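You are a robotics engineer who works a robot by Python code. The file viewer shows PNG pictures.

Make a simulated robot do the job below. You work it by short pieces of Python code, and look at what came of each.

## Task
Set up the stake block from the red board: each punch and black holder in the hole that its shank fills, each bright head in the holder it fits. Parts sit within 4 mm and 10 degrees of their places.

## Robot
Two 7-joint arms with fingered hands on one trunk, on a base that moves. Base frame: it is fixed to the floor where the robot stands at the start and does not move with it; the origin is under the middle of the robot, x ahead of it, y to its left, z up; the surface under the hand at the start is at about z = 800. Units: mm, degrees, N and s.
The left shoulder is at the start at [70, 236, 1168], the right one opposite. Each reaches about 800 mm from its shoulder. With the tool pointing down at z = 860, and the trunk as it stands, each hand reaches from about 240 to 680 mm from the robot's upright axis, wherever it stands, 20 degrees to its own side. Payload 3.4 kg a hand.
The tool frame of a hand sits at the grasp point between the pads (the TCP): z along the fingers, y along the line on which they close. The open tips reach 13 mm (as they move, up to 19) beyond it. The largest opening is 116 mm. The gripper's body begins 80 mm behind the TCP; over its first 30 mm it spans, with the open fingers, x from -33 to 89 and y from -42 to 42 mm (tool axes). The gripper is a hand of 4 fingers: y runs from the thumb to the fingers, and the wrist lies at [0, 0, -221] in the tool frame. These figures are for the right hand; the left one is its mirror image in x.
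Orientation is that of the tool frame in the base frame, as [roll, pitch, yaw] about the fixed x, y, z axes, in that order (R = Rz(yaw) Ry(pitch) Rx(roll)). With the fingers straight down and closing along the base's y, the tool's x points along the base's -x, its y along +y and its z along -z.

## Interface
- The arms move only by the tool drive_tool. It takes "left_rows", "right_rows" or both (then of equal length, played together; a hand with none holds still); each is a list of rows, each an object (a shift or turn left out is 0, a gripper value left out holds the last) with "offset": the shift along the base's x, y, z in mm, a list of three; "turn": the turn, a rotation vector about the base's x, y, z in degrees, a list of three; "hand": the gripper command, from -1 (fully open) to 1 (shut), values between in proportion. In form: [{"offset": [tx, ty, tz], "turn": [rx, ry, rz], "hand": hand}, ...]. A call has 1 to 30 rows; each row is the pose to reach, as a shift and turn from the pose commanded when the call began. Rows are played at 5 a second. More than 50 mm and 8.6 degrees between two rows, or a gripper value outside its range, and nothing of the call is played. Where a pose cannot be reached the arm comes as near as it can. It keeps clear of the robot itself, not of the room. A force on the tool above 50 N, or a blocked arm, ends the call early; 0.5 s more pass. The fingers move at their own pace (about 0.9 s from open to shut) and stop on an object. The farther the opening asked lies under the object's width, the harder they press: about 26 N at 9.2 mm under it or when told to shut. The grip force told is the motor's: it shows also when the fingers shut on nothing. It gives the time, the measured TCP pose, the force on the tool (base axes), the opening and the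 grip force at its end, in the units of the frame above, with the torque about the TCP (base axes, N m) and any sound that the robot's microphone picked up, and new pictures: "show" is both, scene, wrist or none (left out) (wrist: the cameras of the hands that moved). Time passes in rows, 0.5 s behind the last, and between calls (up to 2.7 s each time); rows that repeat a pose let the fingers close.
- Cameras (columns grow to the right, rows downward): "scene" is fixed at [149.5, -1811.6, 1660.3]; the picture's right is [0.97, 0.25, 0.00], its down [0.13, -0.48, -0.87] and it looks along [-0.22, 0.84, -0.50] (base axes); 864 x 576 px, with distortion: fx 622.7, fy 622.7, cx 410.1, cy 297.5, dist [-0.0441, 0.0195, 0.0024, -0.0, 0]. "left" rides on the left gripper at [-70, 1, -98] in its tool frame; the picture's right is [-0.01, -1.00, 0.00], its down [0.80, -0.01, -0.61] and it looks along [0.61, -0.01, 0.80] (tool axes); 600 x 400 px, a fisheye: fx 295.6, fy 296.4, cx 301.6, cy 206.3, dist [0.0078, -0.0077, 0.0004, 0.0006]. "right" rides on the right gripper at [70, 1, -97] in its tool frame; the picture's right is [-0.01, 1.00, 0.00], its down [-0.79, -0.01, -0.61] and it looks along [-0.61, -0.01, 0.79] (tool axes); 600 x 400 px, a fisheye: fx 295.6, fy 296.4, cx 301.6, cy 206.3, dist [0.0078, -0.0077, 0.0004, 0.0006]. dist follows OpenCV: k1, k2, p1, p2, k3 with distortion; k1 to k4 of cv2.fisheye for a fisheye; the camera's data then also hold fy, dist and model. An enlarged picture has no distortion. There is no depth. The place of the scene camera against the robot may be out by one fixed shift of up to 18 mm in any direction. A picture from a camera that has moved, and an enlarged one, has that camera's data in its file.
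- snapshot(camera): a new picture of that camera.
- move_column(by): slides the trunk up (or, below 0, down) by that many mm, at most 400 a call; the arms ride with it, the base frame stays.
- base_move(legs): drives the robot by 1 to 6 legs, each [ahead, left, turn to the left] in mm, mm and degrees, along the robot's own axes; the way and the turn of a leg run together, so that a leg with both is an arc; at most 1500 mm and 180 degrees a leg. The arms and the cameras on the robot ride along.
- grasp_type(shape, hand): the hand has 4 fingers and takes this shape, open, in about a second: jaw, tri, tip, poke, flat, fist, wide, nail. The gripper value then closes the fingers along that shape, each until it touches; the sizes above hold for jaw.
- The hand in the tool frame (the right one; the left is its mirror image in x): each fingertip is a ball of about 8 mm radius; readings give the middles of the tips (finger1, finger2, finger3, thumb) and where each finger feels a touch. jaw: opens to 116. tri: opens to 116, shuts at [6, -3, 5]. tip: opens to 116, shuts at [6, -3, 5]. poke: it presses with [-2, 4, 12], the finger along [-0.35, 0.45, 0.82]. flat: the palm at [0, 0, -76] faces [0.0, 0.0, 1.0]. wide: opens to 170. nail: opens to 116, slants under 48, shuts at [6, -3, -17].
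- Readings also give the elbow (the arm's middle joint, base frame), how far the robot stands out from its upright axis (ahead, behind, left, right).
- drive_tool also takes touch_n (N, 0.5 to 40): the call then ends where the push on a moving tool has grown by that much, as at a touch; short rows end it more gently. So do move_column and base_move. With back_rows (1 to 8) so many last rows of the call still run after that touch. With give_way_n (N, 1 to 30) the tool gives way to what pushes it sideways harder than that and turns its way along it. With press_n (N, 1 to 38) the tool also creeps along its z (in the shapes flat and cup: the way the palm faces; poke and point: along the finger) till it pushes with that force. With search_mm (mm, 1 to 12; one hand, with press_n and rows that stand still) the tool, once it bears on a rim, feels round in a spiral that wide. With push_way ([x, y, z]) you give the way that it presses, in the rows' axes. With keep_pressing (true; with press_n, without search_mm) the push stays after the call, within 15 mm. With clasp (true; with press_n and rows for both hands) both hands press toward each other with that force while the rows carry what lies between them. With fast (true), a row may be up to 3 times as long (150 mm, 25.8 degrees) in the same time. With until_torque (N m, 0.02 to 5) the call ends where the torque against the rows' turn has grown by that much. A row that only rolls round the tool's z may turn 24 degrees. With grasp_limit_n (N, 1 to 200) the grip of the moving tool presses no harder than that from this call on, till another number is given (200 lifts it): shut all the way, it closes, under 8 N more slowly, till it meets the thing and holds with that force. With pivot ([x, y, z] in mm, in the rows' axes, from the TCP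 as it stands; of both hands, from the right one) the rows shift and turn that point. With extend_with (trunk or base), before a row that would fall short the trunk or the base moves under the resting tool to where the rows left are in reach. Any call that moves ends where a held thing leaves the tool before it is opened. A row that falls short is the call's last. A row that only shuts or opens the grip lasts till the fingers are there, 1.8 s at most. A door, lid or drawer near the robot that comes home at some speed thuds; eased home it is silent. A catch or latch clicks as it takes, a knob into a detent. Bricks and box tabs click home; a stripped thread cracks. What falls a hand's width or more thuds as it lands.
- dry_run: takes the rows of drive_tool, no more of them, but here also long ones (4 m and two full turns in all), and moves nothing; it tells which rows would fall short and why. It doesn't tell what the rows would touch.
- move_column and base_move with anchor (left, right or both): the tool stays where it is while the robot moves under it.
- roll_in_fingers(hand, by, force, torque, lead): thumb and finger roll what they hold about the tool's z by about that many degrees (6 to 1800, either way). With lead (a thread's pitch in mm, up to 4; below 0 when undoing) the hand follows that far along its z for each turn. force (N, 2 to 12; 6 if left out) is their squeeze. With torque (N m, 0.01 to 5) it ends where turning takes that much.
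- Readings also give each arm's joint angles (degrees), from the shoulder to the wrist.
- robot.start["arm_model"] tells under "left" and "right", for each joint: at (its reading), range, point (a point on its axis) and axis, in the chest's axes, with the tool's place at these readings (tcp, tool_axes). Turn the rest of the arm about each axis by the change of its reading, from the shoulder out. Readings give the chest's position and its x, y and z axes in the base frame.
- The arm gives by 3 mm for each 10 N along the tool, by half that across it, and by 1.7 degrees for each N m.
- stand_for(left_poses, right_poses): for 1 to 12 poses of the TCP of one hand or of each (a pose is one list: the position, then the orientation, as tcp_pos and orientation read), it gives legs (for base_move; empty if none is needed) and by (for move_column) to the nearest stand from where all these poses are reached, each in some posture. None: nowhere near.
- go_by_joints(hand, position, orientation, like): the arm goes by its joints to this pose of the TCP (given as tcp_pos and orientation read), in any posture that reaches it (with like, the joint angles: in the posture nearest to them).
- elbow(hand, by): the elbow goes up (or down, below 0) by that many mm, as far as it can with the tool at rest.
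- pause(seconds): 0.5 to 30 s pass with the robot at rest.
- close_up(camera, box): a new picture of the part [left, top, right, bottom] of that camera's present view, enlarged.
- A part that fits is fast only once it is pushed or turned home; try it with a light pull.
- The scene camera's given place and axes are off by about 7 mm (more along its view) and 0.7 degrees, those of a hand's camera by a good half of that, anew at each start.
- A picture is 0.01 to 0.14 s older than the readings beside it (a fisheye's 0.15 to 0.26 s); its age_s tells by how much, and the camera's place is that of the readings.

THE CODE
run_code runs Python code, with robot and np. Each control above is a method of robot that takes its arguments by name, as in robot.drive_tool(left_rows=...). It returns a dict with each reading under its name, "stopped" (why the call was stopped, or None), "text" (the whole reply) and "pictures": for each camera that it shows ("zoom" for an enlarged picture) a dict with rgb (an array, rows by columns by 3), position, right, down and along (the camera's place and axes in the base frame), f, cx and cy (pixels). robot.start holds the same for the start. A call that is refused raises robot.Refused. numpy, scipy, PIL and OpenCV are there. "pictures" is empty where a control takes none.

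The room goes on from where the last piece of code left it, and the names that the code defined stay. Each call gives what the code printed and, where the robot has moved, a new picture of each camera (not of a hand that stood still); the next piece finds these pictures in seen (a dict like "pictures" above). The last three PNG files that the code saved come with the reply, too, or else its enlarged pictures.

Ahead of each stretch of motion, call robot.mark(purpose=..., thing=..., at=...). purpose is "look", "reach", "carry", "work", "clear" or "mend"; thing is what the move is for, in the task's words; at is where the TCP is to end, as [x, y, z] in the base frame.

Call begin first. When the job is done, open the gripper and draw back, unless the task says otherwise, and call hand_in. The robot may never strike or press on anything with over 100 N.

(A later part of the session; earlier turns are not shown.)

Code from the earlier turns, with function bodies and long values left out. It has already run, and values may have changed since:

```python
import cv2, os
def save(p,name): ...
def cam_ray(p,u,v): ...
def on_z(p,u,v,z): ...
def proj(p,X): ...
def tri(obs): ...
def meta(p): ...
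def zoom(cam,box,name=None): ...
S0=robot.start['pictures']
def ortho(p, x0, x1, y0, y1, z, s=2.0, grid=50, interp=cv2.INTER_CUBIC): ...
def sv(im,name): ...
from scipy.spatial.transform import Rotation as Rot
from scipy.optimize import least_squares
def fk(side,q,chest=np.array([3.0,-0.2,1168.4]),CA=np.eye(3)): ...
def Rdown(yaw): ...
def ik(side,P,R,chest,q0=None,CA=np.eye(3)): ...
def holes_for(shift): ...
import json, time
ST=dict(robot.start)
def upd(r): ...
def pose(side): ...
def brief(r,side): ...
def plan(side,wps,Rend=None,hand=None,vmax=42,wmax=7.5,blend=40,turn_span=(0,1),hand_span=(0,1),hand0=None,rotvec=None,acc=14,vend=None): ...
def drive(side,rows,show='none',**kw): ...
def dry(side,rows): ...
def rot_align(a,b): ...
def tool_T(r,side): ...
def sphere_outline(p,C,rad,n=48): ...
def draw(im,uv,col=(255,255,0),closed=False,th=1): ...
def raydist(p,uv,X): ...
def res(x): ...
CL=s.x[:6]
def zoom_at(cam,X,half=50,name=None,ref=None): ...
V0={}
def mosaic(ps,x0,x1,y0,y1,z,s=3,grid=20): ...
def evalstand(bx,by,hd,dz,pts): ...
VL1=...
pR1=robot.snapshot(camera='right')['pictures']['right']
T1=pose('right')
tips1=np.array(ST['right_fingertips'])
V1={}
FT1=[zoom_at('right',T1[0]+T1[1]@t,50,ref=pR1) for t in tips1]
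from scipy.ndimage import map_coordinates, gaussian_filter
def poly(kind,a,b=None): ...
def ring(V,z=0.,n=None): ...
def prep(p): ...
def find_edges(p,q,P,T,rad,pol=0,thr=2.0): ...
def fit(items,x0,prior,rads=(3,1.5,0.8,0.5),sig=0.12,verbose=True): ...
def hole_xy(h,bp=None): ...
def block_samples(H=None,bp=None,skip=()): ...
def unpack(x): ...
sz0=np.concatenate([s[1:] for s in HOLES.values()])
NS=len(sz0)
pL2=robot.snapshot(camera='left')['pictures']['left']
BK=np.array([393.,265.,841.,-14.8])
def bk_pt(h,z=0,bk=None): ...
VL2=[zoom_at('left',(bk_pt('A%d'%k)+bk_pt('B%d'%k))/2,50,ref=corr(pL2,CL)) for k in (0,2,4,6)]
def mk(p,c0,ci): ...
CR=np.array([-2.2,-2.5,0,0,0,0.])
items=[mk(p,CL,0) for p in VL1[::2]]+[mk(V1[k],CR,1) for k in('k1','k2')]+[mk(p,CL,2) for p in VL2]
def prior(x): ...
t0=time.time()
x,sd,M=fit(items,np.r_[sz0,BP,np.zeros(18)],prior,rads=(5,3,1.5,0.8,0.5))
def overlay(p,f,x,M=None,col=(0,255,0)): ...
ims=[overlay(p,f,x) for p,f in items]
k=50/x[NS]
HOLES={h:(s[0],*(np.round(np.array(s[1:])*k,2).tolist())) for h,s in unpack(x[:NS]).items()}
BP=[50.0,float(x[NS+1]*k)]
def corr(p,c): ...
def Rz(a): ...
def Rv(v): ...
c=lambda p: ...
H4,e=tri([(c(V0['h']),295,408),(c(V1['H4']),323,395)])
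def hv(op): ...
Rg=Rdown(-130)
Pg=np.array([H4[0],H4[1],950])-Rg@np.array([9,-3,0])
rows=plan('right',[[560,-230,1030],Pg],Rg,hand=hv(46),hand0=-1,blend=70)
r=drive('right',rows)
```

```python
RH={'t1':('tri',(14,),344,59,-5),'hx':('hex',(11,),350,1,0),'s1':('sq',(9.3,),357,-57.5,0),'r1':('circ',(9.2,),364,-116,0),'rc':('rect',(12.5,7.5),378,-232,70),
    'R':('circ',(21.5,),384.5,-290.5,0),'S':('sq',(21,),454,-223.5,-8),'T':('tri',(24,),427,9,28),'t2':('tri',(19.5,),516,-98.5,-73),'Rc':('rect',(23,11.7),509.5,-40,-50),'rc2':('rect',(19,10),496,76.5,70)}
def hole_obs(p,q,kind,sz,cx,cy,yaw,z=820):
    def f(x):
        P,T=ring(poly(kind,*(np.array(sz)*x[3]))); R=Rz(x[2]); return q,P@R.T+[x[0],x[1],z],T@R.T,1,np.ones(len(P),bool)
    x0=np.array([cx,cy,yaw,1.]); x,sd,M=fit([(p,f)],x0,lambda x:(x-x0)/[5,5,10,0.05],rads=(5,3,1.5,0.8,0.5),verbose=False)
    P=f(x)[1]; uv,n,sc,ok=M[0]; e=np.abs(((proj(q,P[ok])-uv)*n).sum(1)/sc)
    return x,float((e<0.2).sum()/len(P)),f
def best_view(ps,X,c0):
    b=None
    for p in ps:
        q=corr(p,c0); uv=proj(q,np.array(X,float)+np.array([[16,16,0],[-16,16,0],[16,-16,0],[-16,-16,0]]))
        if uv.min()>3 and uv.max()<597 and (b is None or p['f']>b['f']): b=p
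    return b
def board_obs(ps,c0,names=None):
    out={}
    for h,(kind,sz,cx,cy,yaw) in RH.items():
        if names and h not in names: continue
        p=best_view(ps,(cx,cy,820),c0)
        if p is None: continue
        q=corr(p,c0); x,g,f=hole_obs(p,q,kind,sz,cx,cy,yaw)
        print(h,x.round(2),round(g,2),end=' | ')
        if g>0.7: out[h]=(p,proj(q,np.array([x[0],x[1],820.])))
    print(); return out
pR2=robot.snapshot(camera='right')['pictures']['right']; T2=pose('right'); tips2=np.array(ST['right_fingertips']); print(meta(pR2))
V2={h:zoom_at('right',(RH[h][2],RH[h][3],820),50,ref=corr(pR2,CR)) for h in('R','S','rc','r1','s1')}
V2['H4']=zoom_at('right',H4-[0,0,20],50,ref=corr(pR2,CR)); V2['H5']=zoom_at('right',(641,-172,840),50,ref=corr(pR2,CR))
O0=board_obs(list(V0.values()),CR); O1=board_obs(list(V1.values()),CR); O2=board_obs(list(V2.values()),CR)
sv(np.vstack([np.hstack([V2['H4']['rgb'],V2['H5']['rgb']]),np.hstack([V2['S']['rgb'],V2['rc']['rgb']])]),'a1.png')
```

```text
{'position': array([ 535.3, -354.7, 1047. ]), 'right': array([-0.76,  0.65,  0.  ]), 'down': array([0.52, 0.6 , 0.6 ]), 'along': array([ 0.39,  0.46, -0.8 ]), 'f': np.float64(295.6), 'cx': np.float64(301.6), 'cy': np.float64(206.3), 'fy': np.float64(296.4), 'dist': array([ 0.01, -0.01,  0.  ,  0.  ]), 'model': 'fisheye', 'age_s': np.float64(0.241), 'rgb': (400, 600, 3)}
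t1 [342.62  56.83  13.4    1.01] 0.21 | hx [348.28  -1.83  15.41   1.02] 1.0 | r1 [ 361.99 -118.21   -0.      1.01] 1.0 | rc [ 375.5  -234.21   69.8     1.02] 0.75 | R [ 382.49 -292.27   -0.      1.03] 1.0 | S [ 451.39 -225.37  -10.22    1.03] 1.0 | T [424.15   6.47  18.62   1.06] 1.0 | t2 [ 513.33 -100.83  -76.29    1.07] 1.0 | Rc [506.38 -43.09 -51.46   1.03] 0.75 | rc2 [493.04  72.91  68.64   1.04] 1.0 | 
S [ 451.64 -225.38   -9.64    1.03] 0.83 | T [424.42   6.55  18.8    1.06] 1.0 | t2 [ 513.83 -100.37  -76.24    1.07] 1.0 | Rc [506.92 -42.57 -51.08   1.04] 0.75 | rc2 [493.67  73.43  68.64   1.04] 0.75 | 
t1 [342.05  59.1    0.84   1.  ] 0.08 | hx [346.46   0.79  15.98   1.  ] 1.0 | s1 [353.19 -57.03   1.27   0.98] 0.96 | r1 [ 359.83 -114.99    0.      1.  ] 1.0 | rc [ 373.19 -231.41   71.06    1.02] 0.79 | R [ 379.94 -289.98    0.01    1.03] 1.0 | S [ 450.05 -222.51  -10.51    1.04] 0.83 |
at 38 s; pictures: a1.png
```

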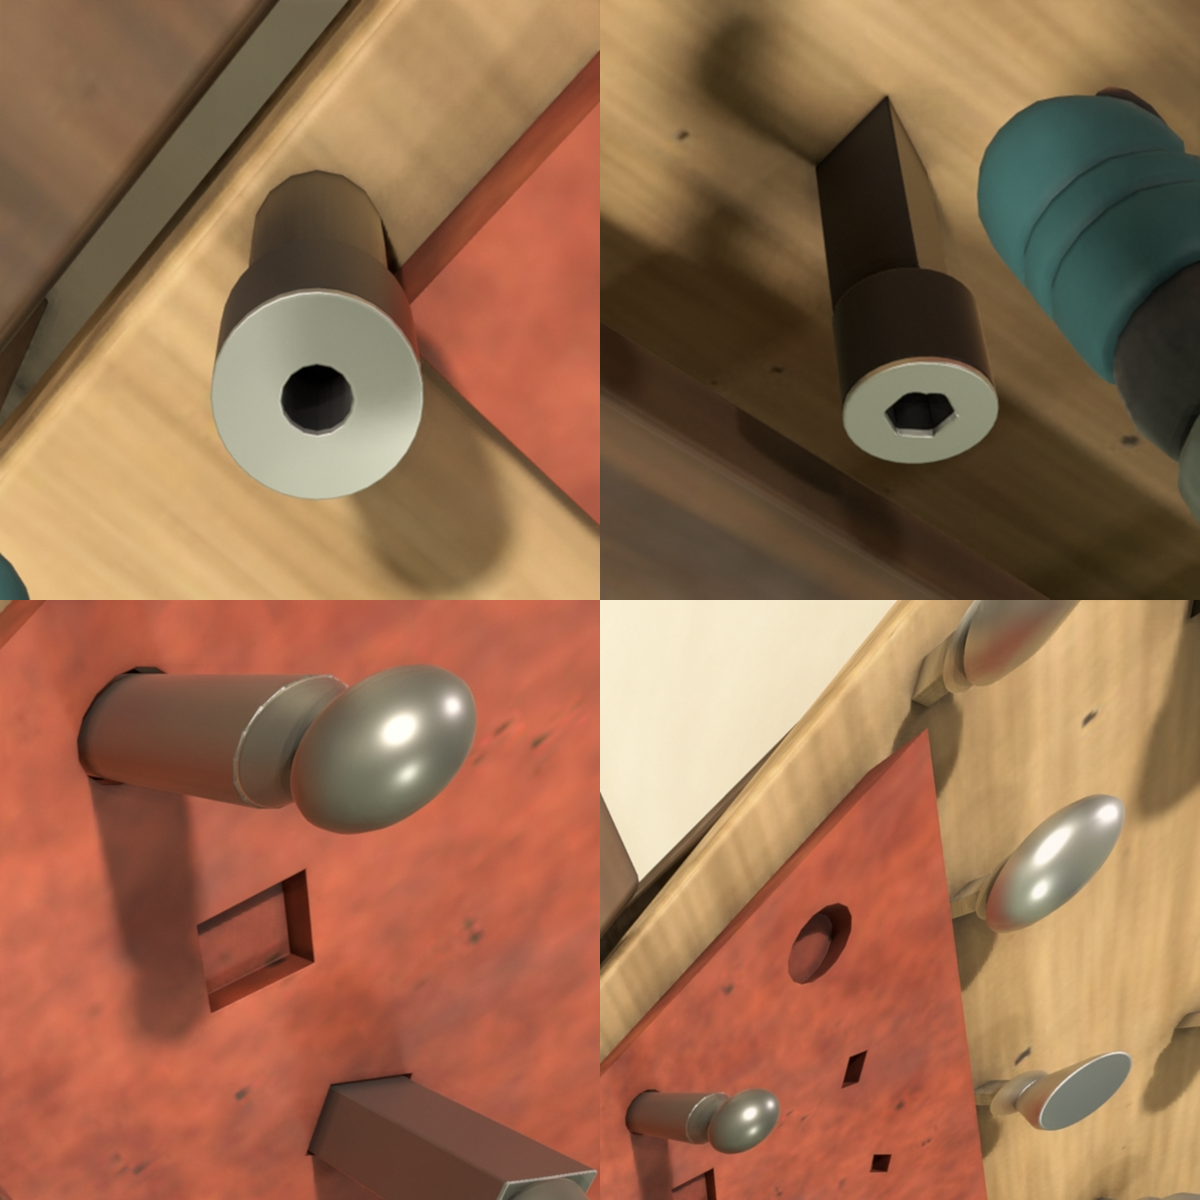

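```python
OBS=[O0,O1,O2]
O0['H4']=(V0['h'],np.array([295.3,407.5])); O1['H4']=(V1['H4'],np.array([323,395.5])); O2['H4']=(V2['H4'],np.array([317.5,399.5]))
O0['H5']=(V0['g'],np.array([298,458.5])); O1['H5']=(V1['H5'],np.array([324.5,443.5])); O2['H5']=(V2['H5'],np.array([320.5,413.5]))
O0['H5a']=(V0['g'],np.array([250,274.])); O1['H5a']=(V1['H5'],np.array([353,295.])); O2['H5a']=(V2['H5'],np.array([287,96.]))
def wcorr(q,w):
    """world-axes nudge: shift w[:3], turn w[3:] about the camera"""
    R=Rv(w[3:])@q['_R']; o=dict(q); o['position']=q['position']+w[:3]; o['right'],o['down'],o['along']=R.T; o['_R']=R; return o
def bundle(OBS,loose,c0):
    names=[n for n in sorted(set(k for O in OBS for k in O)) if sum(n in O for O in OBS)>1]
    X0=[tri([(corr(O[n][0],c0),*O[n][1]) for O in OBS if n in O])[0] for n in names]
    nv=len(OBS)
    def res(x):
        c=x[:6]; W=x[7:7+6*nv].reshape(nv,6); X=x[7+6*nv:].reshape(-1,3); out=[c/[3,3,3,.35,.35,.35]]
        for O,w,lo in zip(OBS,W,loose):
            out.append(w/([2,2,0.5,.06,.06,.3] if lo else [.4,.4,.4,.07,.07,.07]))
            for n,Xi in zip(names,X):
                if n in O:
                    q=wcorr(corr(O[n][0],c),w); out.append(raydist(q,O[n][1],Xi)/(0.12 if n in RH else 0.25))
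        out.append([(Xi[2]-x[6])/0.05 for n,Xi in zip(names,X) if n in RH])
        return np.concatenate(out)
    s=least_squares(res,np.r_[c0,822,np.zeros(6*nv),np.ravel(X0)],x_scale='jac')
    sd=np.sqrt(np.diag(np.linalg.inv(s.jac.T@s.jac)))
    print('mount',s.x[:7],'sd',sd[:7],'chi',np.sum(s.fun**2),len(s.fun)-len(s.x)); print(s.x[7:7+6*nv].reshape(nv,6))
    return s.x[:6],dict(zip(names,s.x[7+6*nv:].reshape(-1,3)))
CR2,PTS=bundle(OBS,[1,0,0],CR); print(PTS)
ims=[]
for z,t in zip(FT1,tips1):
    im=z['rgb'].copy(); draw(im,sphere_outline(corr(z,CR2),T1[0]+T1[1]@t,8)); ims.append(im[150:450,130:470] if len(ims)<2 else im[190:490,180:520])
FT2=[zoom_at('right',T2[0]+T2[1]@t,50,ref=pR2) for t in tips2]
for z,t in zip(FT2,[(19,31,5),(-19,31,5),(-19,-31,5),(19,-31,5)]):
    im=z['rgb'].copy(); draw(im,sphere_outline(corr(z,CR2),T2[0]+T2[1]@np.array(t),8)); ims.append(im[170:470,130:470])
sv(np.vstack([np.hstack(ims[:4]),np.hstack(ims[4:])]),'a1.png')
```

```text
mount [ -2.28  -0.71  -0.56  -0.46  -0.11   0.17 826.71] sd [1.86 2.4  2.67 0.1  0.16 0.2  3.25] chi 9.10152704393742 28
[[ 0.48  2.49  0.28  0.01 -0.02  0.04]
 [-0.07 -0.1  -0.04 -0.02  0.02  0.04]
 [ 0.05  0.   -0.15  0.01  0.   -0.05]]
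{'H4': array([ 580.  , -307.35,  872.  ]), 'H5': array([ 641.4 , -170.37,  872.16]), 'H5a': array([ 632.78, -178.99,  807.33]), 'R': array([ 386.14, -288.76,  826.7 ]), 'Rc': array([509.53, -42.8 , 826.7 ]), 'S': array([ 454.42, -222.94,  826.71]), 'T': array([428.16,   5.95, 826.71]), 'hx': array([353.24,  -2.43, 826.7 ]), 'r1': array([ 366.43, -117.06,  826.71]), 'rc': array([ 379.43, -231.46,  826.7 ]), 'rc2': array([496.68,  71.85, 826.71]), 't2': array([516.23, -99.93, 826.7 ])}
at 38 s; pictures: a1.png
```

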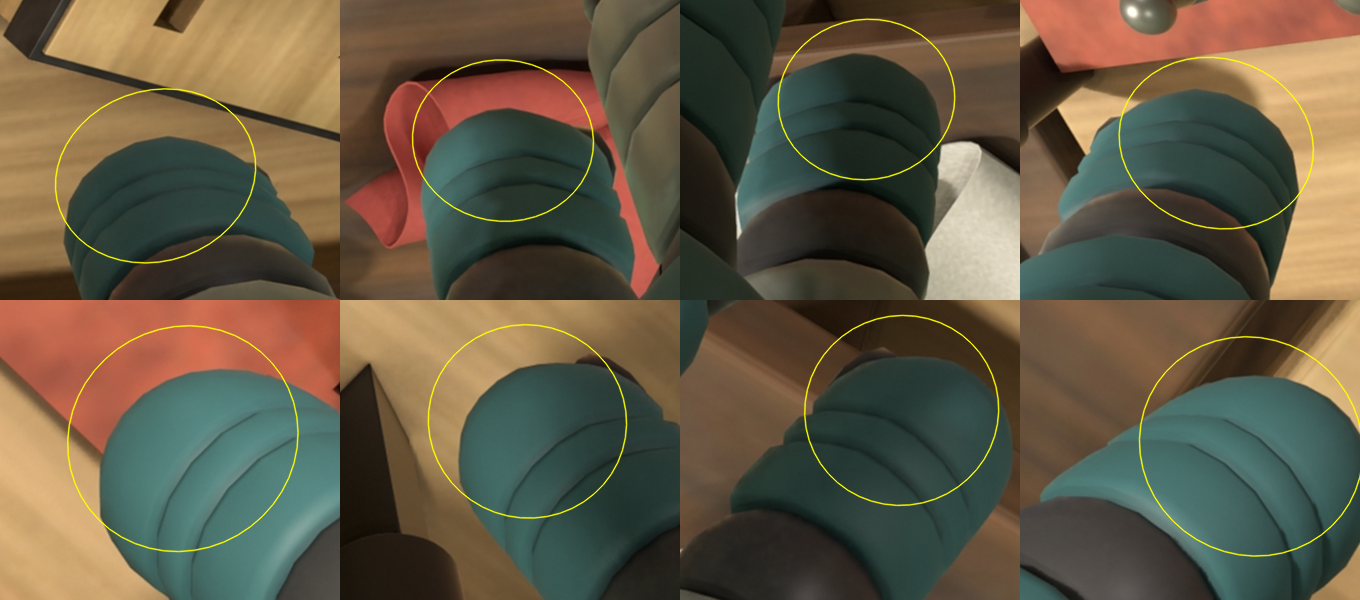

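```python
def sphere_pts(q,C,rad,ang):
    v=C-q['position']; D=np.linalg.norm(v); v=v/D
    a=q['right']-v*(v@q['right']); a/=np.linalg.norm(a); b=np.cross(v,a)
    t=np.radians(ang); rr=rad*np.sqrt(1-(rad/D)**2)
    return C-v*rad*rad/D+rr*(np.outer(np.cos(t),a)+np.outer(np.sin(t),b)), np.outer(-np.sin(t),a)+np.outer(np.cos(t),b)
TIPOBS=[]; ims=[]
for z,T_,t,(a0,a1) in zip(FT2+FT1,[T2]*4+[T1]*4,[(19,31,5),(-19,31,5),(-19,-31,5),(19,-31,5),(19,66,5),(-19,66,5),(-19,-66,5),(19,-66,5)],[(145,285),(150,285),(255,385),(255,390),(175,290),(175,290),(245,365),(245,365)]):
    q=corr(z,np.array([-3.8,-4,0,-.46,-.11,.17])); C0=T_[0]+T_[1]@np.array(t)
    def f(x):
        P,T=sphere_pts(q,C0+q['right']*x[0]+q['down']*x[1],x[2],np.linspace(a0,a1,30)); return q,P,T,0,np.ones(30,bool)
    x,sd,M=fit([(z,f)],[0,0,8],lambda x:(x-[0,0,8])/[3,3,0.1],rads=(2,1,0.5),verbose=False); print(t,x)
    TIPOBS.append((z,proj(q,C0+q['right']*x[0]+q['down']*x[1]),C0)); ims.append(overlay(z,f,x)[170:470,130:470])
sv(np.vstack([np.hstack(ims[:4]),np.hstack(ims[4:])]),'a1.png')
def bundle(OBS,loose,c0,zknown={},tipsig=0.6):
    names=[n for n in sorted(set(k for O in OBS for k in O)) if sum(n in O for O in OBS)>1]
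    X0=[tri([(corr(O[n][0],c0),*O[n][1]) for O in OBS if n in O])[0] for n in names]
    nv=len(OBS)
    def res(x):
        c=x[:6]; W=x[7:7+6*nv].reshape(nv,6); X=x[7+6*nv:].reshape(-1,3); out=[c/[3,3,3,.35,.35,.35]]
        for O,w,lo in zip(OBS,W,loose):
            out.append(w/([2,2,0.5,.06,.06,.3] if lo else [.4,.4,.4,.07,.07,.07]))
            for n,Xi in zip(names,X):
                if n in O:
                    q=wcorr(corr(O[n][0],c),w); out.append(raydist(q,O[n][1],Xi)/(0.12 if n in RH else 0.25))
        out.append([(Xi[2]-x[6])/0.05 for n,Xi in zip(names,X) if n in RH])
        out.append([(Xi[2]-zknown[n][0])/zknown[n][1] for n,Xi in zip(names,X) if n in zknown])
        for p,uv,X_ in TIPOBS: out.append(raydist(corr(p,c),uv,X_)/tipsig)
        return np.concatenate(out)
    s=least_squares(res,np.r_[c0,822,np.zeros(6*nv),np.ravel(X0)],x_scale='jac')
    sd=np.sqrt(np.diag(np.linalg.inv(s.jac.T@s.jac)))
    print('mount',s.x[:7],'sd',sd[:7],'chi',np.sum(s.fun**2),len(s.fun)-len(s.x)); print(s.x[7:7+6*nv].reshape(nv,6)); print('tips',s.fun[-16:]*tipsig)
    return s.x[:6],dict(zip(names,s.x[7+6*nv:].reshape(-1,3)))
CR2,PTS=bundle(OBS,[1,0,0],CR,{'H5a':(800,2)}); print(PTS)
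```

```text
(19, 31, 5) [ 0.58 -0.08  8.02]
(-19, 31, 5) [ 0.89 -0.14  8.02]
(-19, -31, 5) [-0.25  0.16  8.04]
(19, -31, 5) [-0.56 -0.32  8.01]
(19, 66, 5) [-0.84  0.94  7.9 ]
(-19, 66, 5) [-1.    0.98  7.96]
(-19, -66, 5) [-2.79  0.42  7.94]
(19, -66, 5) [-2.83  0.41  7.89]
mount [ -3.35  -4.3    1.84  -0.45  -0.01   0.04 821.61] sd [0.37 0.31 0.58 0.1  0.1  0.11 0.69] chi 33.793586892826255 45
[[ 0.78  1.8   0.32  0.   -0.03  0.03]
 [-0.09 -0.07  0.04 -0.02  0.02  0.04]
 [ 0.06  0.   -0.33  0.    0.   -0.06]]
tips [-0.59  0.18 -1.09  0.74 -0.82  0.27 -0.51  0.31  0.9  -0.61  0.95 -0.37  0.94  0.01  0.86 -0.57]
{'H4': array([ 579.92, -308.86,  867.  ]), 'H5': array([ 641.11, -171.24,  867.18]), 'H5a': array([ 632.52, -179.92,  802.06]), 'R': array([ 385.32, -290.76,  821.61]), 'Rc': array([508.41, -43.66, 821.61]), 'S': array([ 453.65, -224.53,  821.62]), 'T': array([426.65,   5.  , 821.61]), 'hx': array([351.53,  -3.61, 821.61]), 'r1': array([ 365.08, -118.56,  821.61]), 'rc': array([ 378.43, -233.29,  821.61]), 'rc2': array([495.19,  71.28, 821.61]), 't2': array([ 515.3 , -100.95,  821.61])}
at 38 s; pictures: a1.png
```

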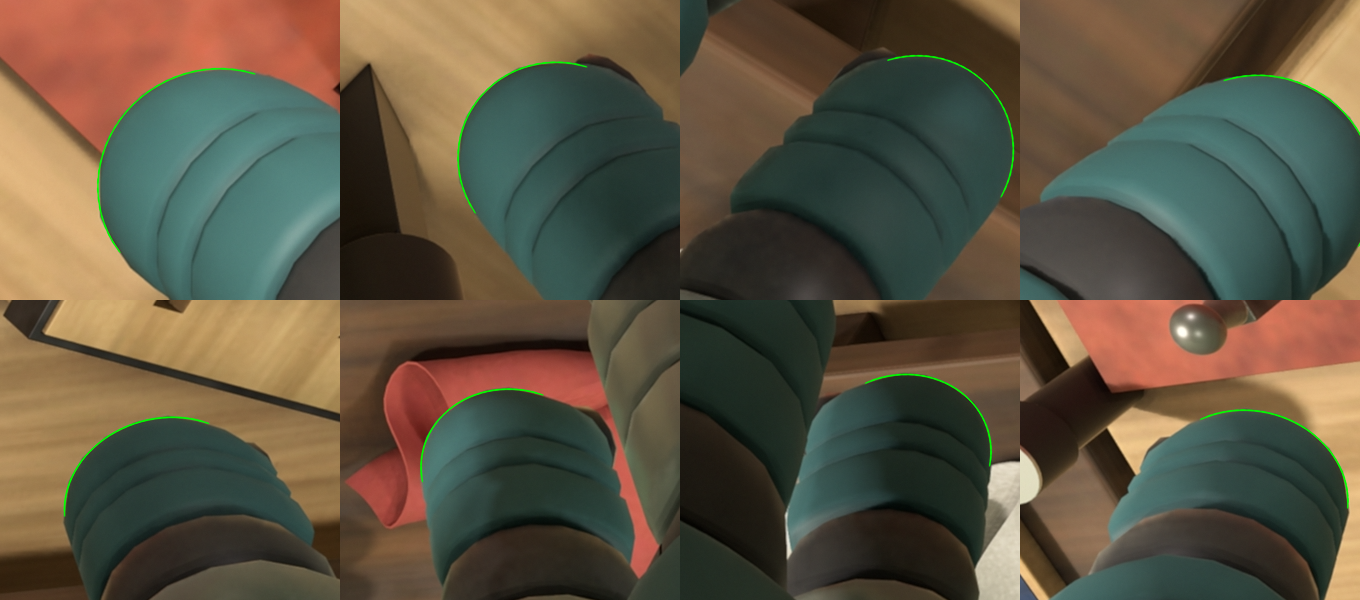

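```python
CR=np.array([-3.7,-4.1,1.8,-0.45,-0.01,0.04])
def camR(p): return corr(p,np.zeros(6))['_R']
MT={}
for s_ in('left','right'):
    P,R=tool_T(robot.start,s_); p=S0[s_]; MT[s_]=(R.T@(p['position']-P),R.T@camR(p)); print(MT[s_][0])
for p,T_ in((pR1,T1),(pR2,T2)): print(T_[1].T@(p['position']-T_[0]),np.degrees(Rot.from_matrix((T_[1].T@camR(p))@MT['right'][1].T).as_rotvec()))
def tool_of(p,side='right'):
    R=camR(p)@MT[side][1].T; return p['position']-R@MT[side][0],R
def snap(cam): return robot.snapshot(camera=cam)['pictures'][cam]
def settle(side='right'):
    p=snap(side); P,R=tool_of(p,side); ST[side+'_tcp_pos']=P.tolist(); ST[side+'_orientation']=Rot.from_matrix(R).as_euler('xyz',degrees=True).tolist(); return p
print(ST['right_tcp_pos'],ST['right_orientation']); settle(); print(ST['right_tcp_pos'],ST['right_orientation'])
PIN=np.array([19,0,5.])
q=corr(V2['H4'],CR); top=on_z(q,317.5,399.5,866.5); print(top, on_z(q,np.array([212.5,423.5]),np.array([394,394.]),866.5))
Pg=np.array([top[0],top[1],858.])-Rg@PIN
rows=plan('right',[Pg+[0,0,45],Pg],Rg,vmax=28,blend=25)
r=drive('right',rows); settle(); print(Pg,pose('right')[0])
```

```text
[-70.9   0.9 -97.4]
[ 69.47   0.75 -96.98]
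[ 69.77   0.55 -96.88] [0.01 0.11 0.  ]
[ 71.23   2.6  -97.37] [ 0.16  0.11 -0.13]
[582.8, -301.8, 949.5] [179.8, -0.1, -130.1]
[580.2241809603748, -302.1692470986119, 949.7689454718667] [179.96072688784432, -0.2068812263612039, -129.968987151627]
[ 580.5  -308.64  866.5 ] [[ 589.4  -317.19  866.5 ]
 [ 570.64 -301.    866.5 ]]
t 39.1 stop None | pos [594.0, -291.7, 864.7] ori [180.0, 0.2, -130.2] F [-0.2, 0.2, -0.3] open 45.9 gf 0.0 q [65.7, 55.9, -73.0, 55.5, -98.9, 79.5, 38.5]
[ 592.71 -294.08  863.  ] [ 592.15 -293.48  863.83]
at 39 s; pictures: scene, right
```

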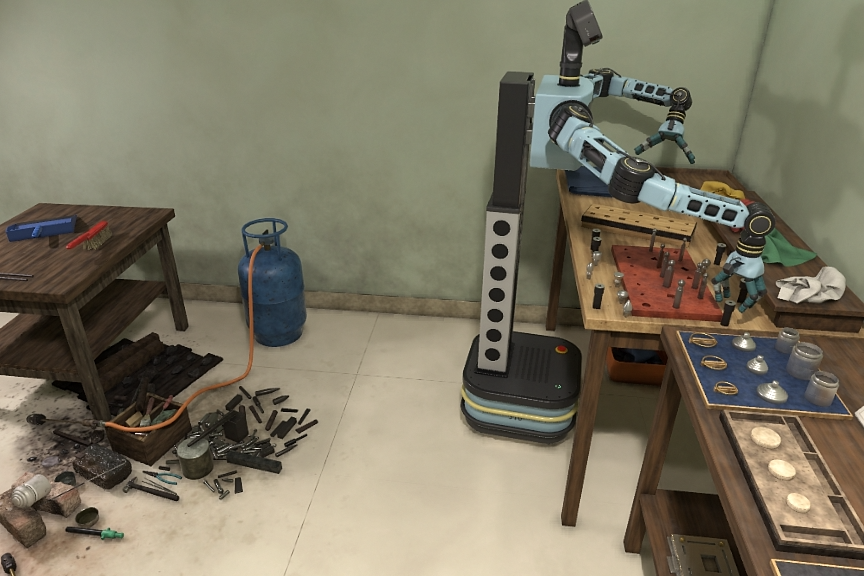

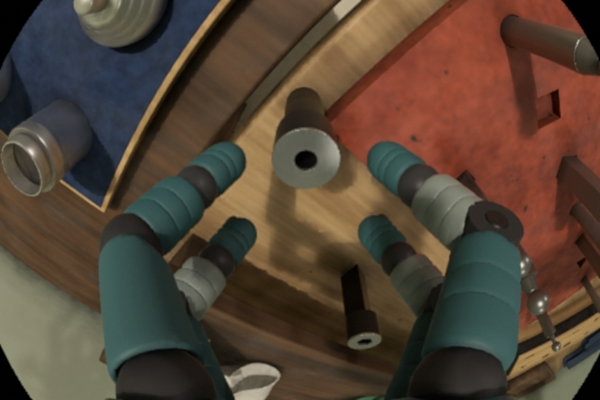

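```python
for i in range(3): p=snap('right'); print(p['position'],p['along'])
print(seen['right']['position'])
MT['right']=(np.array([69.7,0.7,-97.0]),MT['right'][1]); MT['left']=(np.array([-70.4,0.9,-97.7]),MT['left'][1])
TT=[(19,31,5),(-19,31,5),(-19,-31,5),(19,-31,5),(19,66,5),(-19,66,5),(-19,-66,5),(19,-66,5)]
TIPOBS=[(z,uv,tool_of(z)[0]+tool_of(z)[1]@np.array(t)) for (z,uv,_),t in zip(TIPOBS,TT)]
pR3=p; V3={'H4':zoom_at('right',(580,-308.6,850),50,ref=corr(p,CR)),'H5':zoom_at('right',(641,-172,840),50,ref=corr(p,CR)),'S':zoom_at('right',(454,-224,822),50,ref=corr(p,CR))}
O3=board_obs([V3['S']],CR)
def circ_fit(p,q,C,D,rads=(4,2,1,0.5),pol=-1,arc=None):
    def f(x):
        P,T=ring(poly('circ',x[2])); m=np.ones(len(P),bool)
        return q,P+[x[0],x[1],C[2]],T,pol,m
    x0=np.array([C[0],C[1],D]); x,sd,M=fit([(p,f)],x0,lambda x:(x-x0)/[5,5,1],rads=rads,verbose=False)
    return x,proj(q,np.array([x[0],x[1],C[2]])),f
for O,V in((O2,V2),(O3,V3)):
    x,uv,f=circ_fit(V['H4'],corr(V['H4'],CR),(580,-308.6,866.5),24.6); print(x,uv); O['H4']=(V['H4'],uv)
sv(np.hstack([overlay(V3['H4'],f,x),V3['H5']['rgb']]),'a1.png')
```

```text
[ 546.7 -346.4  960.6] [ 0.4   0.46 -0.79]
[ 546.7 -346.4  960.6] [ 0.4   0.46 -0.79]
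[ 546.7 -346.4  960.6] [ 0.4   0.46 -0.79]
[ 546.7 -346.4  960.6]
S [ 456.47 -228.38  -10.22    1.  ] 0.83 | 
[ 580.44 -308.72   24.98] [317.39 398.7 ]
[ 579.74 -311.19   23.93] [279.17 405.1 ]
at 39 s; pictures: a1.png
```

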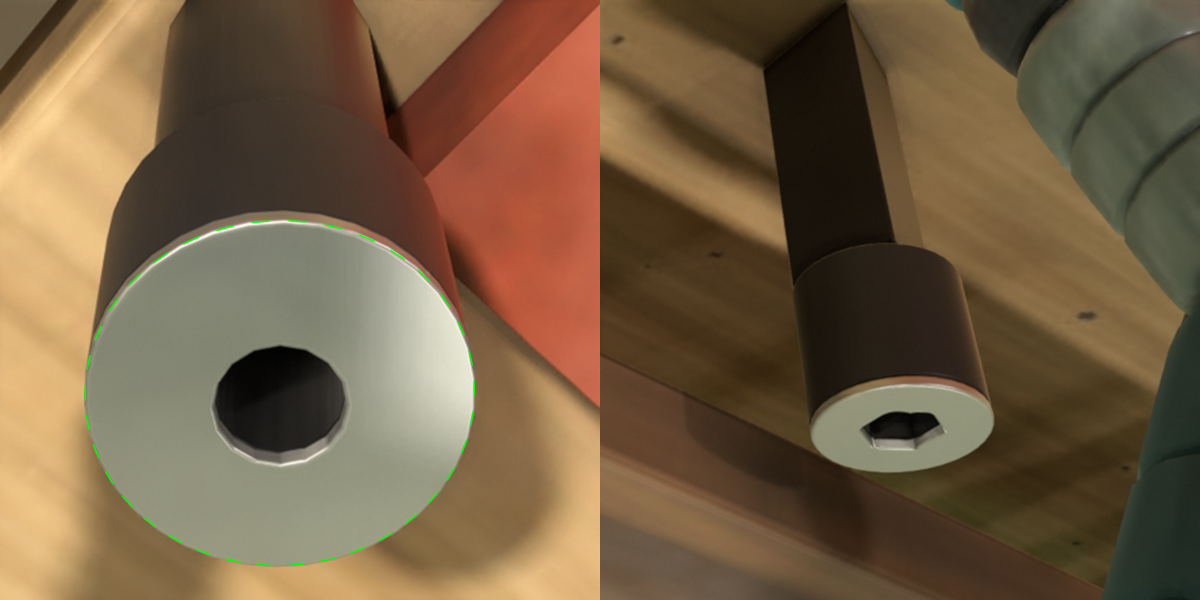

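```python
r=upd(robot.pause(seconds=0.5)); brief(r,'right')
p=snap('right'); print(p['position'],p['age_s'],tool_of(p)[0])
pR3=p; V3={'H4':zoom_at('right',(580,-308.6,850),50,ref=corr(p,CR)),'H5':zoom_at('right',(641,-172,835),55,ref=corr(p,CR)),'S':zoom_at('right',(454,-224,822),50,ref=corr(p,CR))}
O3=board_obs([V3['S']],CR)
x,uv,f=circ_fit(V3['H4'],corr(V3['H4'],CR),(580,-308.6,866.5),24.6); print(x,uv); O3['H4']=(V3['H4'],uv)
sv(np.hstack([overlay(V3['H4'],f,x),V3['H5']['rgb']]),'a1.png')
```

```text
t 39.6 stop None | pos [594.1, -291.6, 864.7] ori [180.0, 0.2, -130.2] F [-0.2, 1.1, 0.4] open 45.9 gf 0.0 q [65.7, 55.9, -73.0, 55.6, -98.9, 79.4, 38.6]
[ 546.7 -346.3  960.5] 0.245 [ 592.36 -293.2   863.74]
S [ 453.99 -225.38  -10.35    1.03] 0.83 | 
[ 580.65 -309.96   24.72] [281.2  425.88]
at 40 s; pictures: scene, a1.png
```

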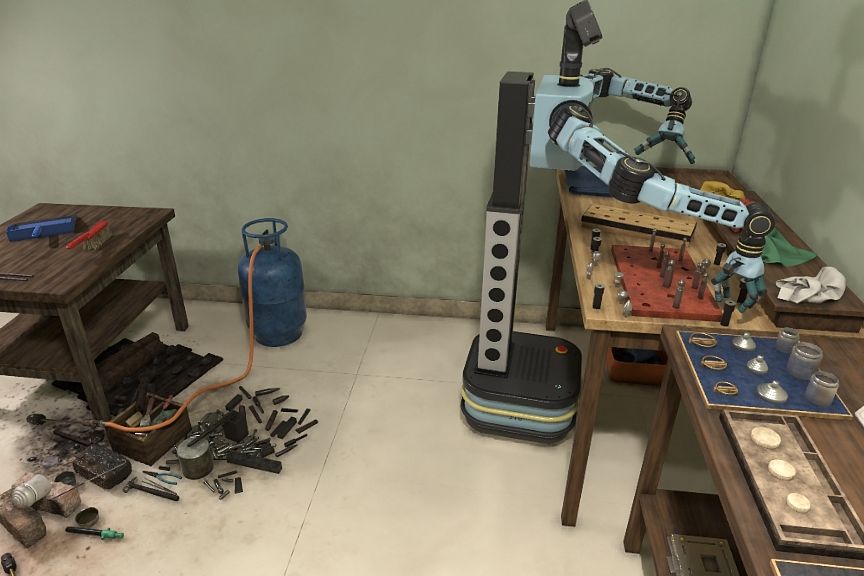

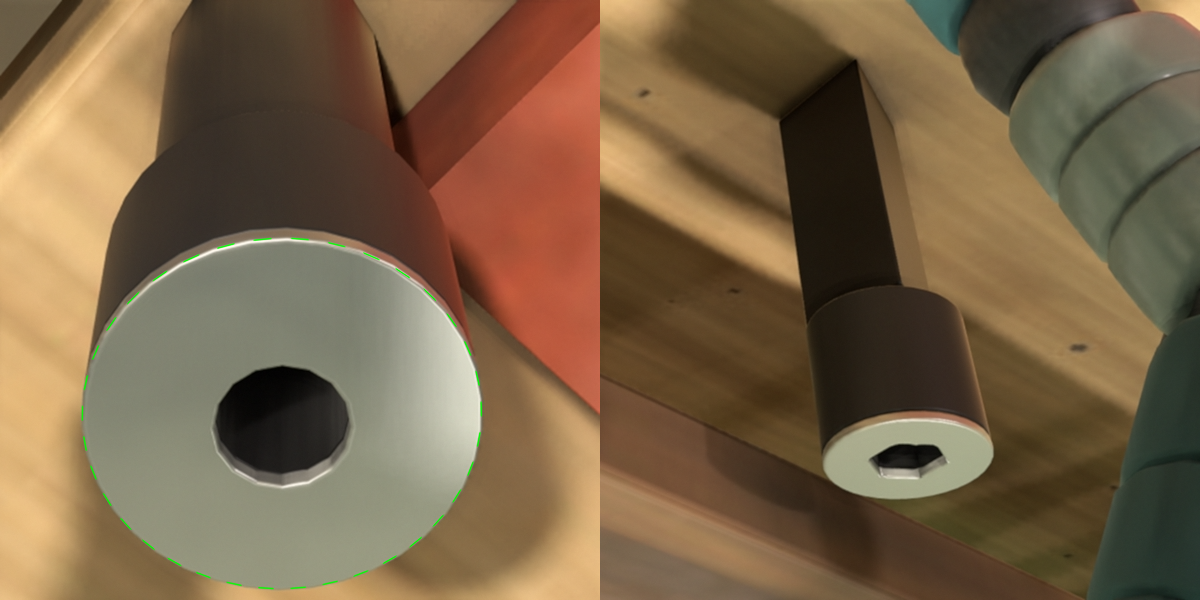

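```python
O3['H5']=(V3['H5'],np.array([308,459.])); O3['H5a']=(V3['H5'],np.array([256,59.]))
O3['H5b']=(V3['H5'],np.array([180,121.])); O2['H5b']=(V2['H5'],np.array([217,163.]))
def bundle(OBS,sigs,c0,zknown={},tipsig=0.5):
    names=[n for n in sorted(set(k for O in OBS for k in O)) if sum(n in O for O in OBS)>1]
    X0=[tri([(corr(O[n][0],c0),*O[n][1]) for O in OBS if n in O])[0] for n in names]
    nv=len(OBS)
    def res(x):
        c=x[:6]; W=x[7:7+6*nv].reshape(nv,6); X=x[7+6*nv:].reshape(-1,3); out=[c/[3,3,3,.35,.35,.35]]
        for O,w,sg in zip(OBS,W,sigs):
            out.append(w/np.array(sg))
            for n,Xi in zip(names,X):
                if n in O:
                    q=wcorr(corr(O[n][0],c),w); out.append(raydist(q,O[n][1],Xi)/(0.12 if n in RH else 0.25))
        out.append([(Xi[2]-x[6])/0.05 for n,Xi in zip(names,X) if n in RH])
        out.append([(Xi[2]-zknown[n][0])/zknown[n][1] for n,Xi in zip(names,X) if n in zknown])
        for p,uv,X_ in TIPOBS: out.append(raydist(corr(p,c),uv,X_)/tipsig)
        return np.concatenate(out)
    s=least_squares(res,np.r_[c0,822,np.zeros(6*nv),np.ravel(X0)],x_scale='jac')
    sd=np.sqrt(np.diag(np.linalg.inv(s.jac.T@s.jac)))
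    print('mount',s.x[:7],'sd',sd[:7],'chi',np.sum(s.fun**2),len(s.fun)-len(s.x)); print(s.x[7:7+6*nv].reshape(nv,6)); print('tips',s.fun[-16:]*tipsig)
    return s.x[:6],dict(zip(names,s.x[7+6*nv:].reshape(-1,3)))
SG=[.6,.6,.6,.08,.08,.08]; SB=[2,2,.8,.08,.08,.3]; SM=[2,2,3,.15,.15,.6]
OBS=[O0,O1,O2,O3]; SIGS=[SB,SG,SM,SG]
CR,PTS=bundle(OBS,SIGS,CR,{'H5a':(800,2)}); print({k:PTS[k] for k in('H4','H5','H5a','H5b','S')})
P,R=tool_of(pR3)
x,uv,f=circ_fit(V3['H4'],corr(V3['H4'],CR),(580,-308.6,PTS['H4'][2]),24.6); print(x,R.T@(np.array([x[0],x[1],PTS['H4'][2]])-P))
```

```text
mount [ -2.29  -5.04   1.38  -0.42  -0.05   0.07 819.56] sd [0.36 0.3  0.49 0.11 0.12 0.12 0.74] chi 15.960797029746855 54
[[ 0.16  0.88  0.11 -0.01 -0.02  0.05]
 [-0.22 -0.11 -0.03 -0.02  0.03  0.05]
 [ 0.58 -0.86 -1.39  0.06 -0.   -0.04]
 [ 0.15  0.11  0.02  0.03  0.01 -0.08]]
tips [ 0.25 -0.44 -0.12  0.2  -0.18  0.04 -0.03 -0.11 -0.11 -0.25 -0.15  0.    0.26  0.38  0.18  0.05]
{'H4': array([ 579.33, -309.42,  865.25]), 'H5': array([ 640.81, -171.16,  865.43]), 'H5a': array([ 632.07, -179.9 ,  800.06]), 'H5b': array([ 651.12, -177.11,  802.52]), 'S': array([ 452.49, -224.63,  819.56])}
[ 579.31 -309.44   24.98] [20.82 -0.42 -1.58]
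at 40 s; pictures: none, as the robot has not moved
```

```python
d=R@np.array([1.8,-0.4,3.0]); o=[float(v) for v in d]
r=drive('right',[{'offset':o,'hand':hv(42)},{'offset':o,'hand':hv(34)},{'offset':o,'hand':1}])
print(r['right_fingertips'],r.get('right_touch'),r['right_ft_torque'])
```

```text
t 41.5 stop None | pos [593.1, -294.5, 861.4] ori [-179.9, 0.2, -130.2] F [-0.2, 0.5, 1.7] open 22.3 gf 11.8 q [65.4, 55.8, -73.0, 55.1, -98.9, 79.0, 38.2]
[[18.9, 17.4, 2.9], [-18.0, 6.1, 0.1], [-19.2, -6.6, -0.1], [18.9, -18.2, 4.0]] [[19.6, 12.6, 2.8], None, None, [19.9, -12.9, 2.7]] [-0.02, 0.02, 0.01]
at 41 s; pictures: scene, right
```

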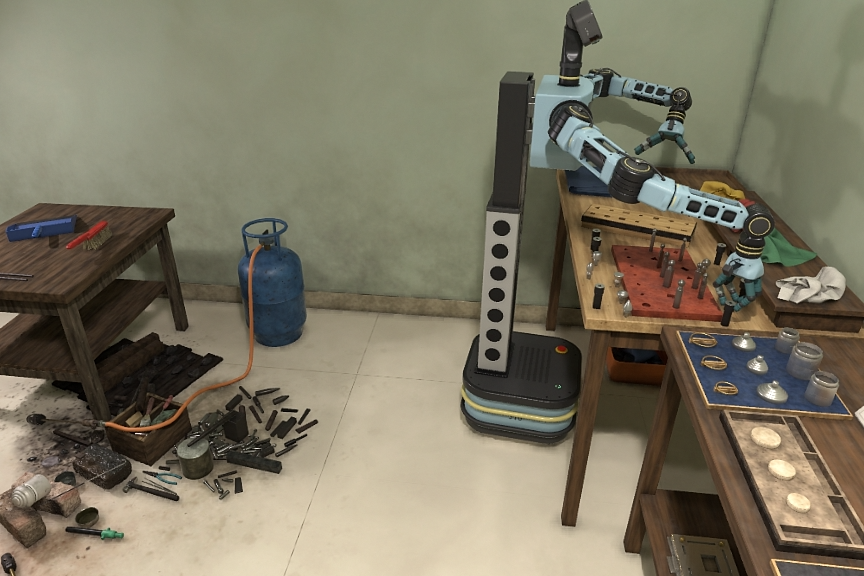

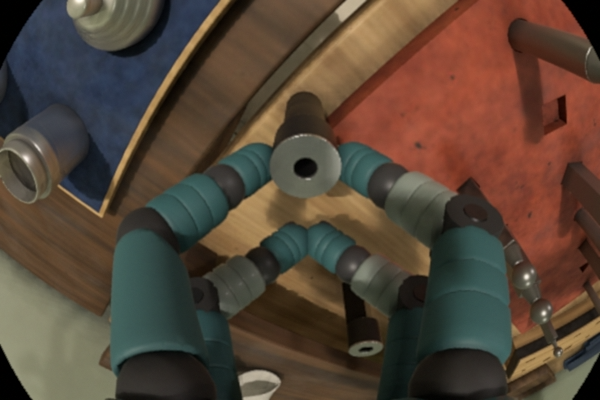

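```python
# ---- bodies: prims=[('prism',V,z0,z1),('cyl',D,z0,z1),('sph',D,zc),('ring',V,z,pol)], pose t,R
def body(prims,t,R=None,sig=(3,3,3,3,3,5),name=''):
    return dict(prims=prims,t=np.array(t,float),R=np.eye(3) if R is None else np.array(R),sig=np.array(sig,float),name=name)
def inside(b,X,m=0.0):
    L=(X-b['t'])@b['R']; o=np.zeros(X.shape[:-1],bool)
    for pr in b['prims']:
        if pr[0]=='prism':
            V=np.asarray(pr[1]); E=np.roll(V,-1,0)-V; N=np.c_[E[:,1],-E[:,0]]; N/=np.linalg.norm(N,axis=1,keepdims=True)
            o|=((L[...,:2]@N.T-(V*N).sum(1)).max(-1)<m)&(L[...,2]>pr[2]-m)&(L[...,2]<pr[3]+m)
        elif pr[0] in('cyl','occ'): o|=(np.hypot(L[...,0],L[...,1])<pr[1]/2+m)&(L[...,2]>pr[2]-m)&(L[...,2]<pr[3]+m)
        elif pr[0]=='sph': o|=np.linalg.norm(L-[0,0,pr[2]],axis=-1)<pr[1]/2+m
    return o
def seg_dist(X,a,b):
    t=np.clip(((X-a)@(b-a))/((b-a)@(b-a)),0,1); return np.linalg.norm(X-a-t[...,None]*(b-a),axis=-1)
def finger_caps(P,R,tips):
    caps=[]
    for t in tips:
        t=np.array(t,float); s=np.sign(t[1]); base=np.array([t[0],s*30,-92.]); w=abs(t[1])
        k=np.array([t[0],s*np.interp(w,[8,18,31,66],[43,48,54,66]),np.interp(w,[8,18,31,66],[-46,-46,-48,-56])])
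        caps+=[(P+R@t,P+R@k,10.),(P+R@k,P+R@base,14.)]
    return caps
def samples(b,C):
    """edge samples of a body for a camera at C, in the body's frame"""
    c=(C-b['t'])@b['R']; Ps,Ts,pol=[],[],[]; Z=np.array([0,0,1.])
    def add(P,T,pl=0): Ps.append(P); Ts.append(np.broadcast_to(T,P.shape)); pol.append(np.full(len(P),pl))
    def vert(v,z0,z1):
        zz=np.arange(z0+1,z1-0.5,1.5); add(np.c_[np.tile(v,(len(zz),1)),zz],Z)
    for pr in b['prims']:
        if pr[0]=='ring': add(*ring(pr[1],pr[2]),pr[3])
        elif pr[0]=='prism':
            V=np.asarray(pr[1],float); W=np.roll(V,-1,0); E=W-V; N=np.c_[E[:,1],-E[:,0]]; N/=np.linalg.norm(N,axis=1,keepdims=True)
            dv=c[:2]-(V+W)/2; cs=(dv*N).sum(1)/np.linalg.norm(dv,axis=1); vis=cs>0
            for i in range(len(V)):
                if vis[i]!=vis[i-1] or (len(V)<7 and cs[i]>0.15 and cs[i-1]>0.15 and b.get('crease',True)): vert(V[i],pr[2],pr[3])
                if cs[i]>0.08:
                    L=np.linalg.norm(E[i]); n=max(1,int(L/0.8)); t=(np.arange(n)+.5)/n*0.84+0.08
                    add(np.c_[V[i]+np.outer(t,E[i]),np.full(n,pr[2])],np.r_[E[i]/L,0])
        elif pr[0]=='cyl':
            r=pr[1]/2; d=np.linalg.norm(c[:2]); a=np.arctan2(c[1],c[0]); h=np.arccos(min(r/d,1))
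            for s in(-1,1): vert(r*np.array([np.cos(a+s*h),np.sin(a+s*h)]),pr[2],pr[3])
            if len(pr)>4:
                t=a+np.linspace(-h,h,24)*0.9; add(np.c_[r*np.cos(t),r*np.sin(t),np.full(24,pr[2])],np.c_[-np.sin(t),np.cos(t),0*t])
        elif pr[0]=='sph':
            P,T=sphere_pts({'position':c,'right':np.cross(c,Z)},np.array([0,0,pr[2]]),pr[1]/2,np.arange(0,360,9.)); add(P,T)
    if not Ps: return np.zeros((0,3)),np.zeros((0,3)),np.zeros(0)
    return np.vstack(Ps),np.vstack(Ts),np.concatenate(pol)
def visible(X,C,own,bodies,caps):
    d=C-X; D=np.linalg.norm(d,axis=1,keepdims=True); d=d/D; s=np.r_[np.arange(1.5,30,1.5),np.arange(30,170,4.)]
    Y=X[:,None]+d[:,None]*s[None,:,None]; bad=np.zeros(Y.shape[:2],bool)
    for b in bodies:
        if np.min(seg_dist(Y[:,::4],b['t'],b['t']+b['R'][:,2]*100))<45: bad|=inside(b,Y,-0.25 if b is own else 0.8)
    for a,b_,r in caps: bad|=seg_dist(Y,a,b_)<r
    return ~(bad&(s[None]<D)).any(1)
def pin(q,X):
    c=(X-q['position'])@q['_R']; return c[:,:2]/c[:,2:]*q['f']+[q['cx'],q['cy']]
def solve(views,bodies,occ=(),caps=(),rads=(3,1.5,0.8,0.5),sig=0.15,verbose=True):
    """views: dict(pics,c,w,sig or None). Updates bodies and views in place."""
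    fv=[v for v in views if v.get('sig') is not None]; nb=len(bodies)
    B0=[(b['t'].copy(),b['R'].copy()) for b in bodies]; base={id(v):[corr(p,v['c']) for p in v['pics']] for v in views}
    for v in views:
        for p in v['pics']: prep(p)
    sg=np.concatenate([b['sig'] for b in bodies]+[np.array(v['sig'],float) for v in fv]); x0=np.r_[np.zeros(6*nb),np.ravel([v['w'] for v in fv])]; x=x0.copy()
    def state(x):
        Bs=[]
        for i,(t,R) in enumerate(B0):
            Rn=Rv(x[6*i+3:6*i+6])@R; pv=np.array([0,0,bodies[i].get('piv',0.)]); Bs.append((t+x[6*i:6*i+3]+R@pv-Rn@pv,Rn))
        Ws={id(v):v['w'] for v in views}
        for j,v in enumerate(fv): Ws[id(v)]=x[6*(nb+j):6*(nb+j)+6]
        return Bs,{k:[wcorr(q,Ws[k]) for q in base[k]] for k in base},Ws
    for rad in rads:
        Bs,Qs,Ws=state(x)
        for b,(t,R) in zip(bodies,Bs): b['t'],b['R']=t,R
        M=[]
        for v in views:
            C=Qs[id(v)][0]['position']
            for i,b in enumerate(bodies):
                Pl,Tl,pol=samples(b,C)
                if not len(Pl): continue
                X=Pl@b['R'].T+b['t']; left=visible(X,C,b,list(bodies)+list(occ),caps)
                for k in np.argsort([-p['f'] for p in v['pics']],kind='stable'):
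                    q=Qs[id(v)][k]; uv=pin(q,X); h,w=q['rgb'].shape[:2]; m=left&(uv[:,0]>6)&(uv[:,0]<w-7)&(uv[:,1]>6)&(uv[:,1]<h-7)
                    if m.sum()<3: continue
                    left&=~m; u,n,sc,ok=find_edges(v['pics'][k],q,X[m],Tl[m]@b['R'].T,rad*b.get('rad',1),pol[m])
                    M.append((v,k,i,Pl[m][ok],u[ok],n[ok],sc[ok],Tl[m][ok]))
        s_=max(sig,rad/5)
        def raw(x):
            Bs,Qs,_=state(x); return [((pin(Qs[id(v)][k],Pl@Bs[i][1].T+Bs[i][0])-u)*n).sum(1)/sc for v,k,i,Pl,u,n,sc,_ in M]
        def res(x):
            e=np.concatenate(raw(x))/s_; return np.r_[np.sign(e)*np.sqrt(2*np.log1p(e*e/2)),(x-x0)/sg]
        s=least_squares(res,x,x_scale='jac',max_nfev=20); x=s.x
    Bs,Qs,Ws=state(x); sd=np.sqrt(np.diag(np.linalg.inv(s.jac.T@s.jac)))
    for i,(b,(t,R)) in enumerate(zip(bodies,Bs)): b['t'],b['R'],b['sd']=t,R,sd[6*i:6*i+6]
    for v in views: v['w']=np.array(Ws[id(v)]); v['q']=Qs[id(v)]; v['M']=[]
    rr=raw(x)
    for m,e in zip(M,rr): m[0]['M'].append((m[1],m[3]@Bs[m[2]][1].T+Bs[m[2]][0],m[7]@Bs[m[2]][1].T,e))
    if verbose:
        txt=[]
        for vi,v in enumerate(views):
            for i,b in enumerate(bodies):
                e=np.concatenate([np.zeros(0)]+[e for m,e in zip(M,rr) if m[0] is v and m[2]==i])
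                if len(e): txt.append('v%d/%s n%d med%.2f in%.0f%%'%(vi,b['name'],len(e),np.median(np.abs(e)),100*np.mean(np.abs(e)<0.3)))
        print(' | '.join(txt))
def view(pics,c,w=None,sig=None): return dict(pics=list(pics),c=c,w=np.zeros(6) if w is None else np.array(w,float),sig=sig)
def show(v,k,dots=True):
    im=v['pics'][k]['rgb'].copy(); q=v['q'][k]
    for kk,X,T,e in v['M']:
        for a,b,ee in zip(pin(q,X-0.25*T),pin(q,X+0.25*T),e):
            if np.abs(np.r_[a,b]).max()<2000: draw(im,[a,b],(0,255,0) if abs(ee)<0.3 else (255,0,0))
    return im
FILLED={}
def block_prims(skip=()): return [('ring',poly(*s)+hole_xy(h),0.,1) for h,s in HOLES.items() if h not in skip and h not in FILLED]
def yaw_of(R): return float(np.degrees(np.arctan2(R[1,0],R[0,0])))
BLK=body(block_prims(),[393,268,845],Rz(-14.8),(5,5,3,.15,.15,2),'block')
t0=time.time(); v=view([V1['k1'],V1['k2']],CR); solve([v],[BLK],rads=(6,3,1.5,0.8,0.5)); print(BLK['t'],yaw_of(BLK['R']),BLK['R'][:,2],BLK['sd'],time.time()-t0)
BLK['sig']=np.full(6,1e-3); vL=view(VL2,CL,sig=(6,6,6,1,1,1)); solve([vL],[BLK],rads=(6,3,1.5,0.8,0.5)); WL=vL['w']; print(WL)
```

```text
v0/block n288 med0.03 in100%
[391.17 267.26 844.22] -14.825081496257436 [0. 0. 1.] [0.02 0.05 0.06 0.03 0.02 0.02] 0.18044400215148926
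v0/block n296 med0.03 in100%
[-3.56 -0.82 -2.35  0.23  0.1  -0.2 ]
at 41 s; pictures: none, as the robot has not moved
```

```python
def hole_w(h,z=0.): return BLK['t']+BLK['R']@np.r_[hole_xy(h),z]
def hold(rows,n=2): return rows+[dict(rows[-1]) for _ in range(n)]
settle(); P,R=pose('right')
inh=np.array([19.5,-0.2,60.4]); Rp_=Rdown(-105); Ph=hole_w('A1',8)-Rp_@inh; print(Ph)
rows=hold(plan('right',[P+[0,0,130],[Ph[0]+25,Ph[1]-50,990],Ph+[0,0,25],Ph],Rp_,blend=[70,60,20],turn_span=(0.15,0.85),vmax=45))
print(len(rows)); dry('right',rows)
robot.mark(purpose='carry',thing='black holder',at=[float(Ph[0]),float(Ph[1]),float(Ph[2]-40)])
r=drive('right',rows); print(r['right_fingertips'],r.get('right_touch'),r.get('right_mean force'))
```

```text
[291.41 281.73 912.73]
23
every row is in reach
right fingertips at the last pose, as now bent (base frame): [[272.0, 267.0, 909.0], [292.0, 300.0, 912.0], [304.0, 297.0, 912.0], [306.0, 258.0, 909.0]]
t 46.9 stop None | pos [293.3, 280.3, 912.3] ori [179.8, 0.4, -105.1] F [-0.4, -0.2, -2.4] open 21.3 gf 25.7 q [75.4, -1.4, -95.7, 112.7, -105.7, 90.4, 129.9]
[[18.7, 15.4, 2.8], [-19.4, 4.7, 0.7], [-19.2, -4.6, -0.9], [19.1, -16.8, 2.9]] [[18.8, 11.3, 3.4], None, None, [18.4, -13.2, 3.0]] [-0.18, 0.03, -1.87]
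at 47 s; pictures: scene, right
```

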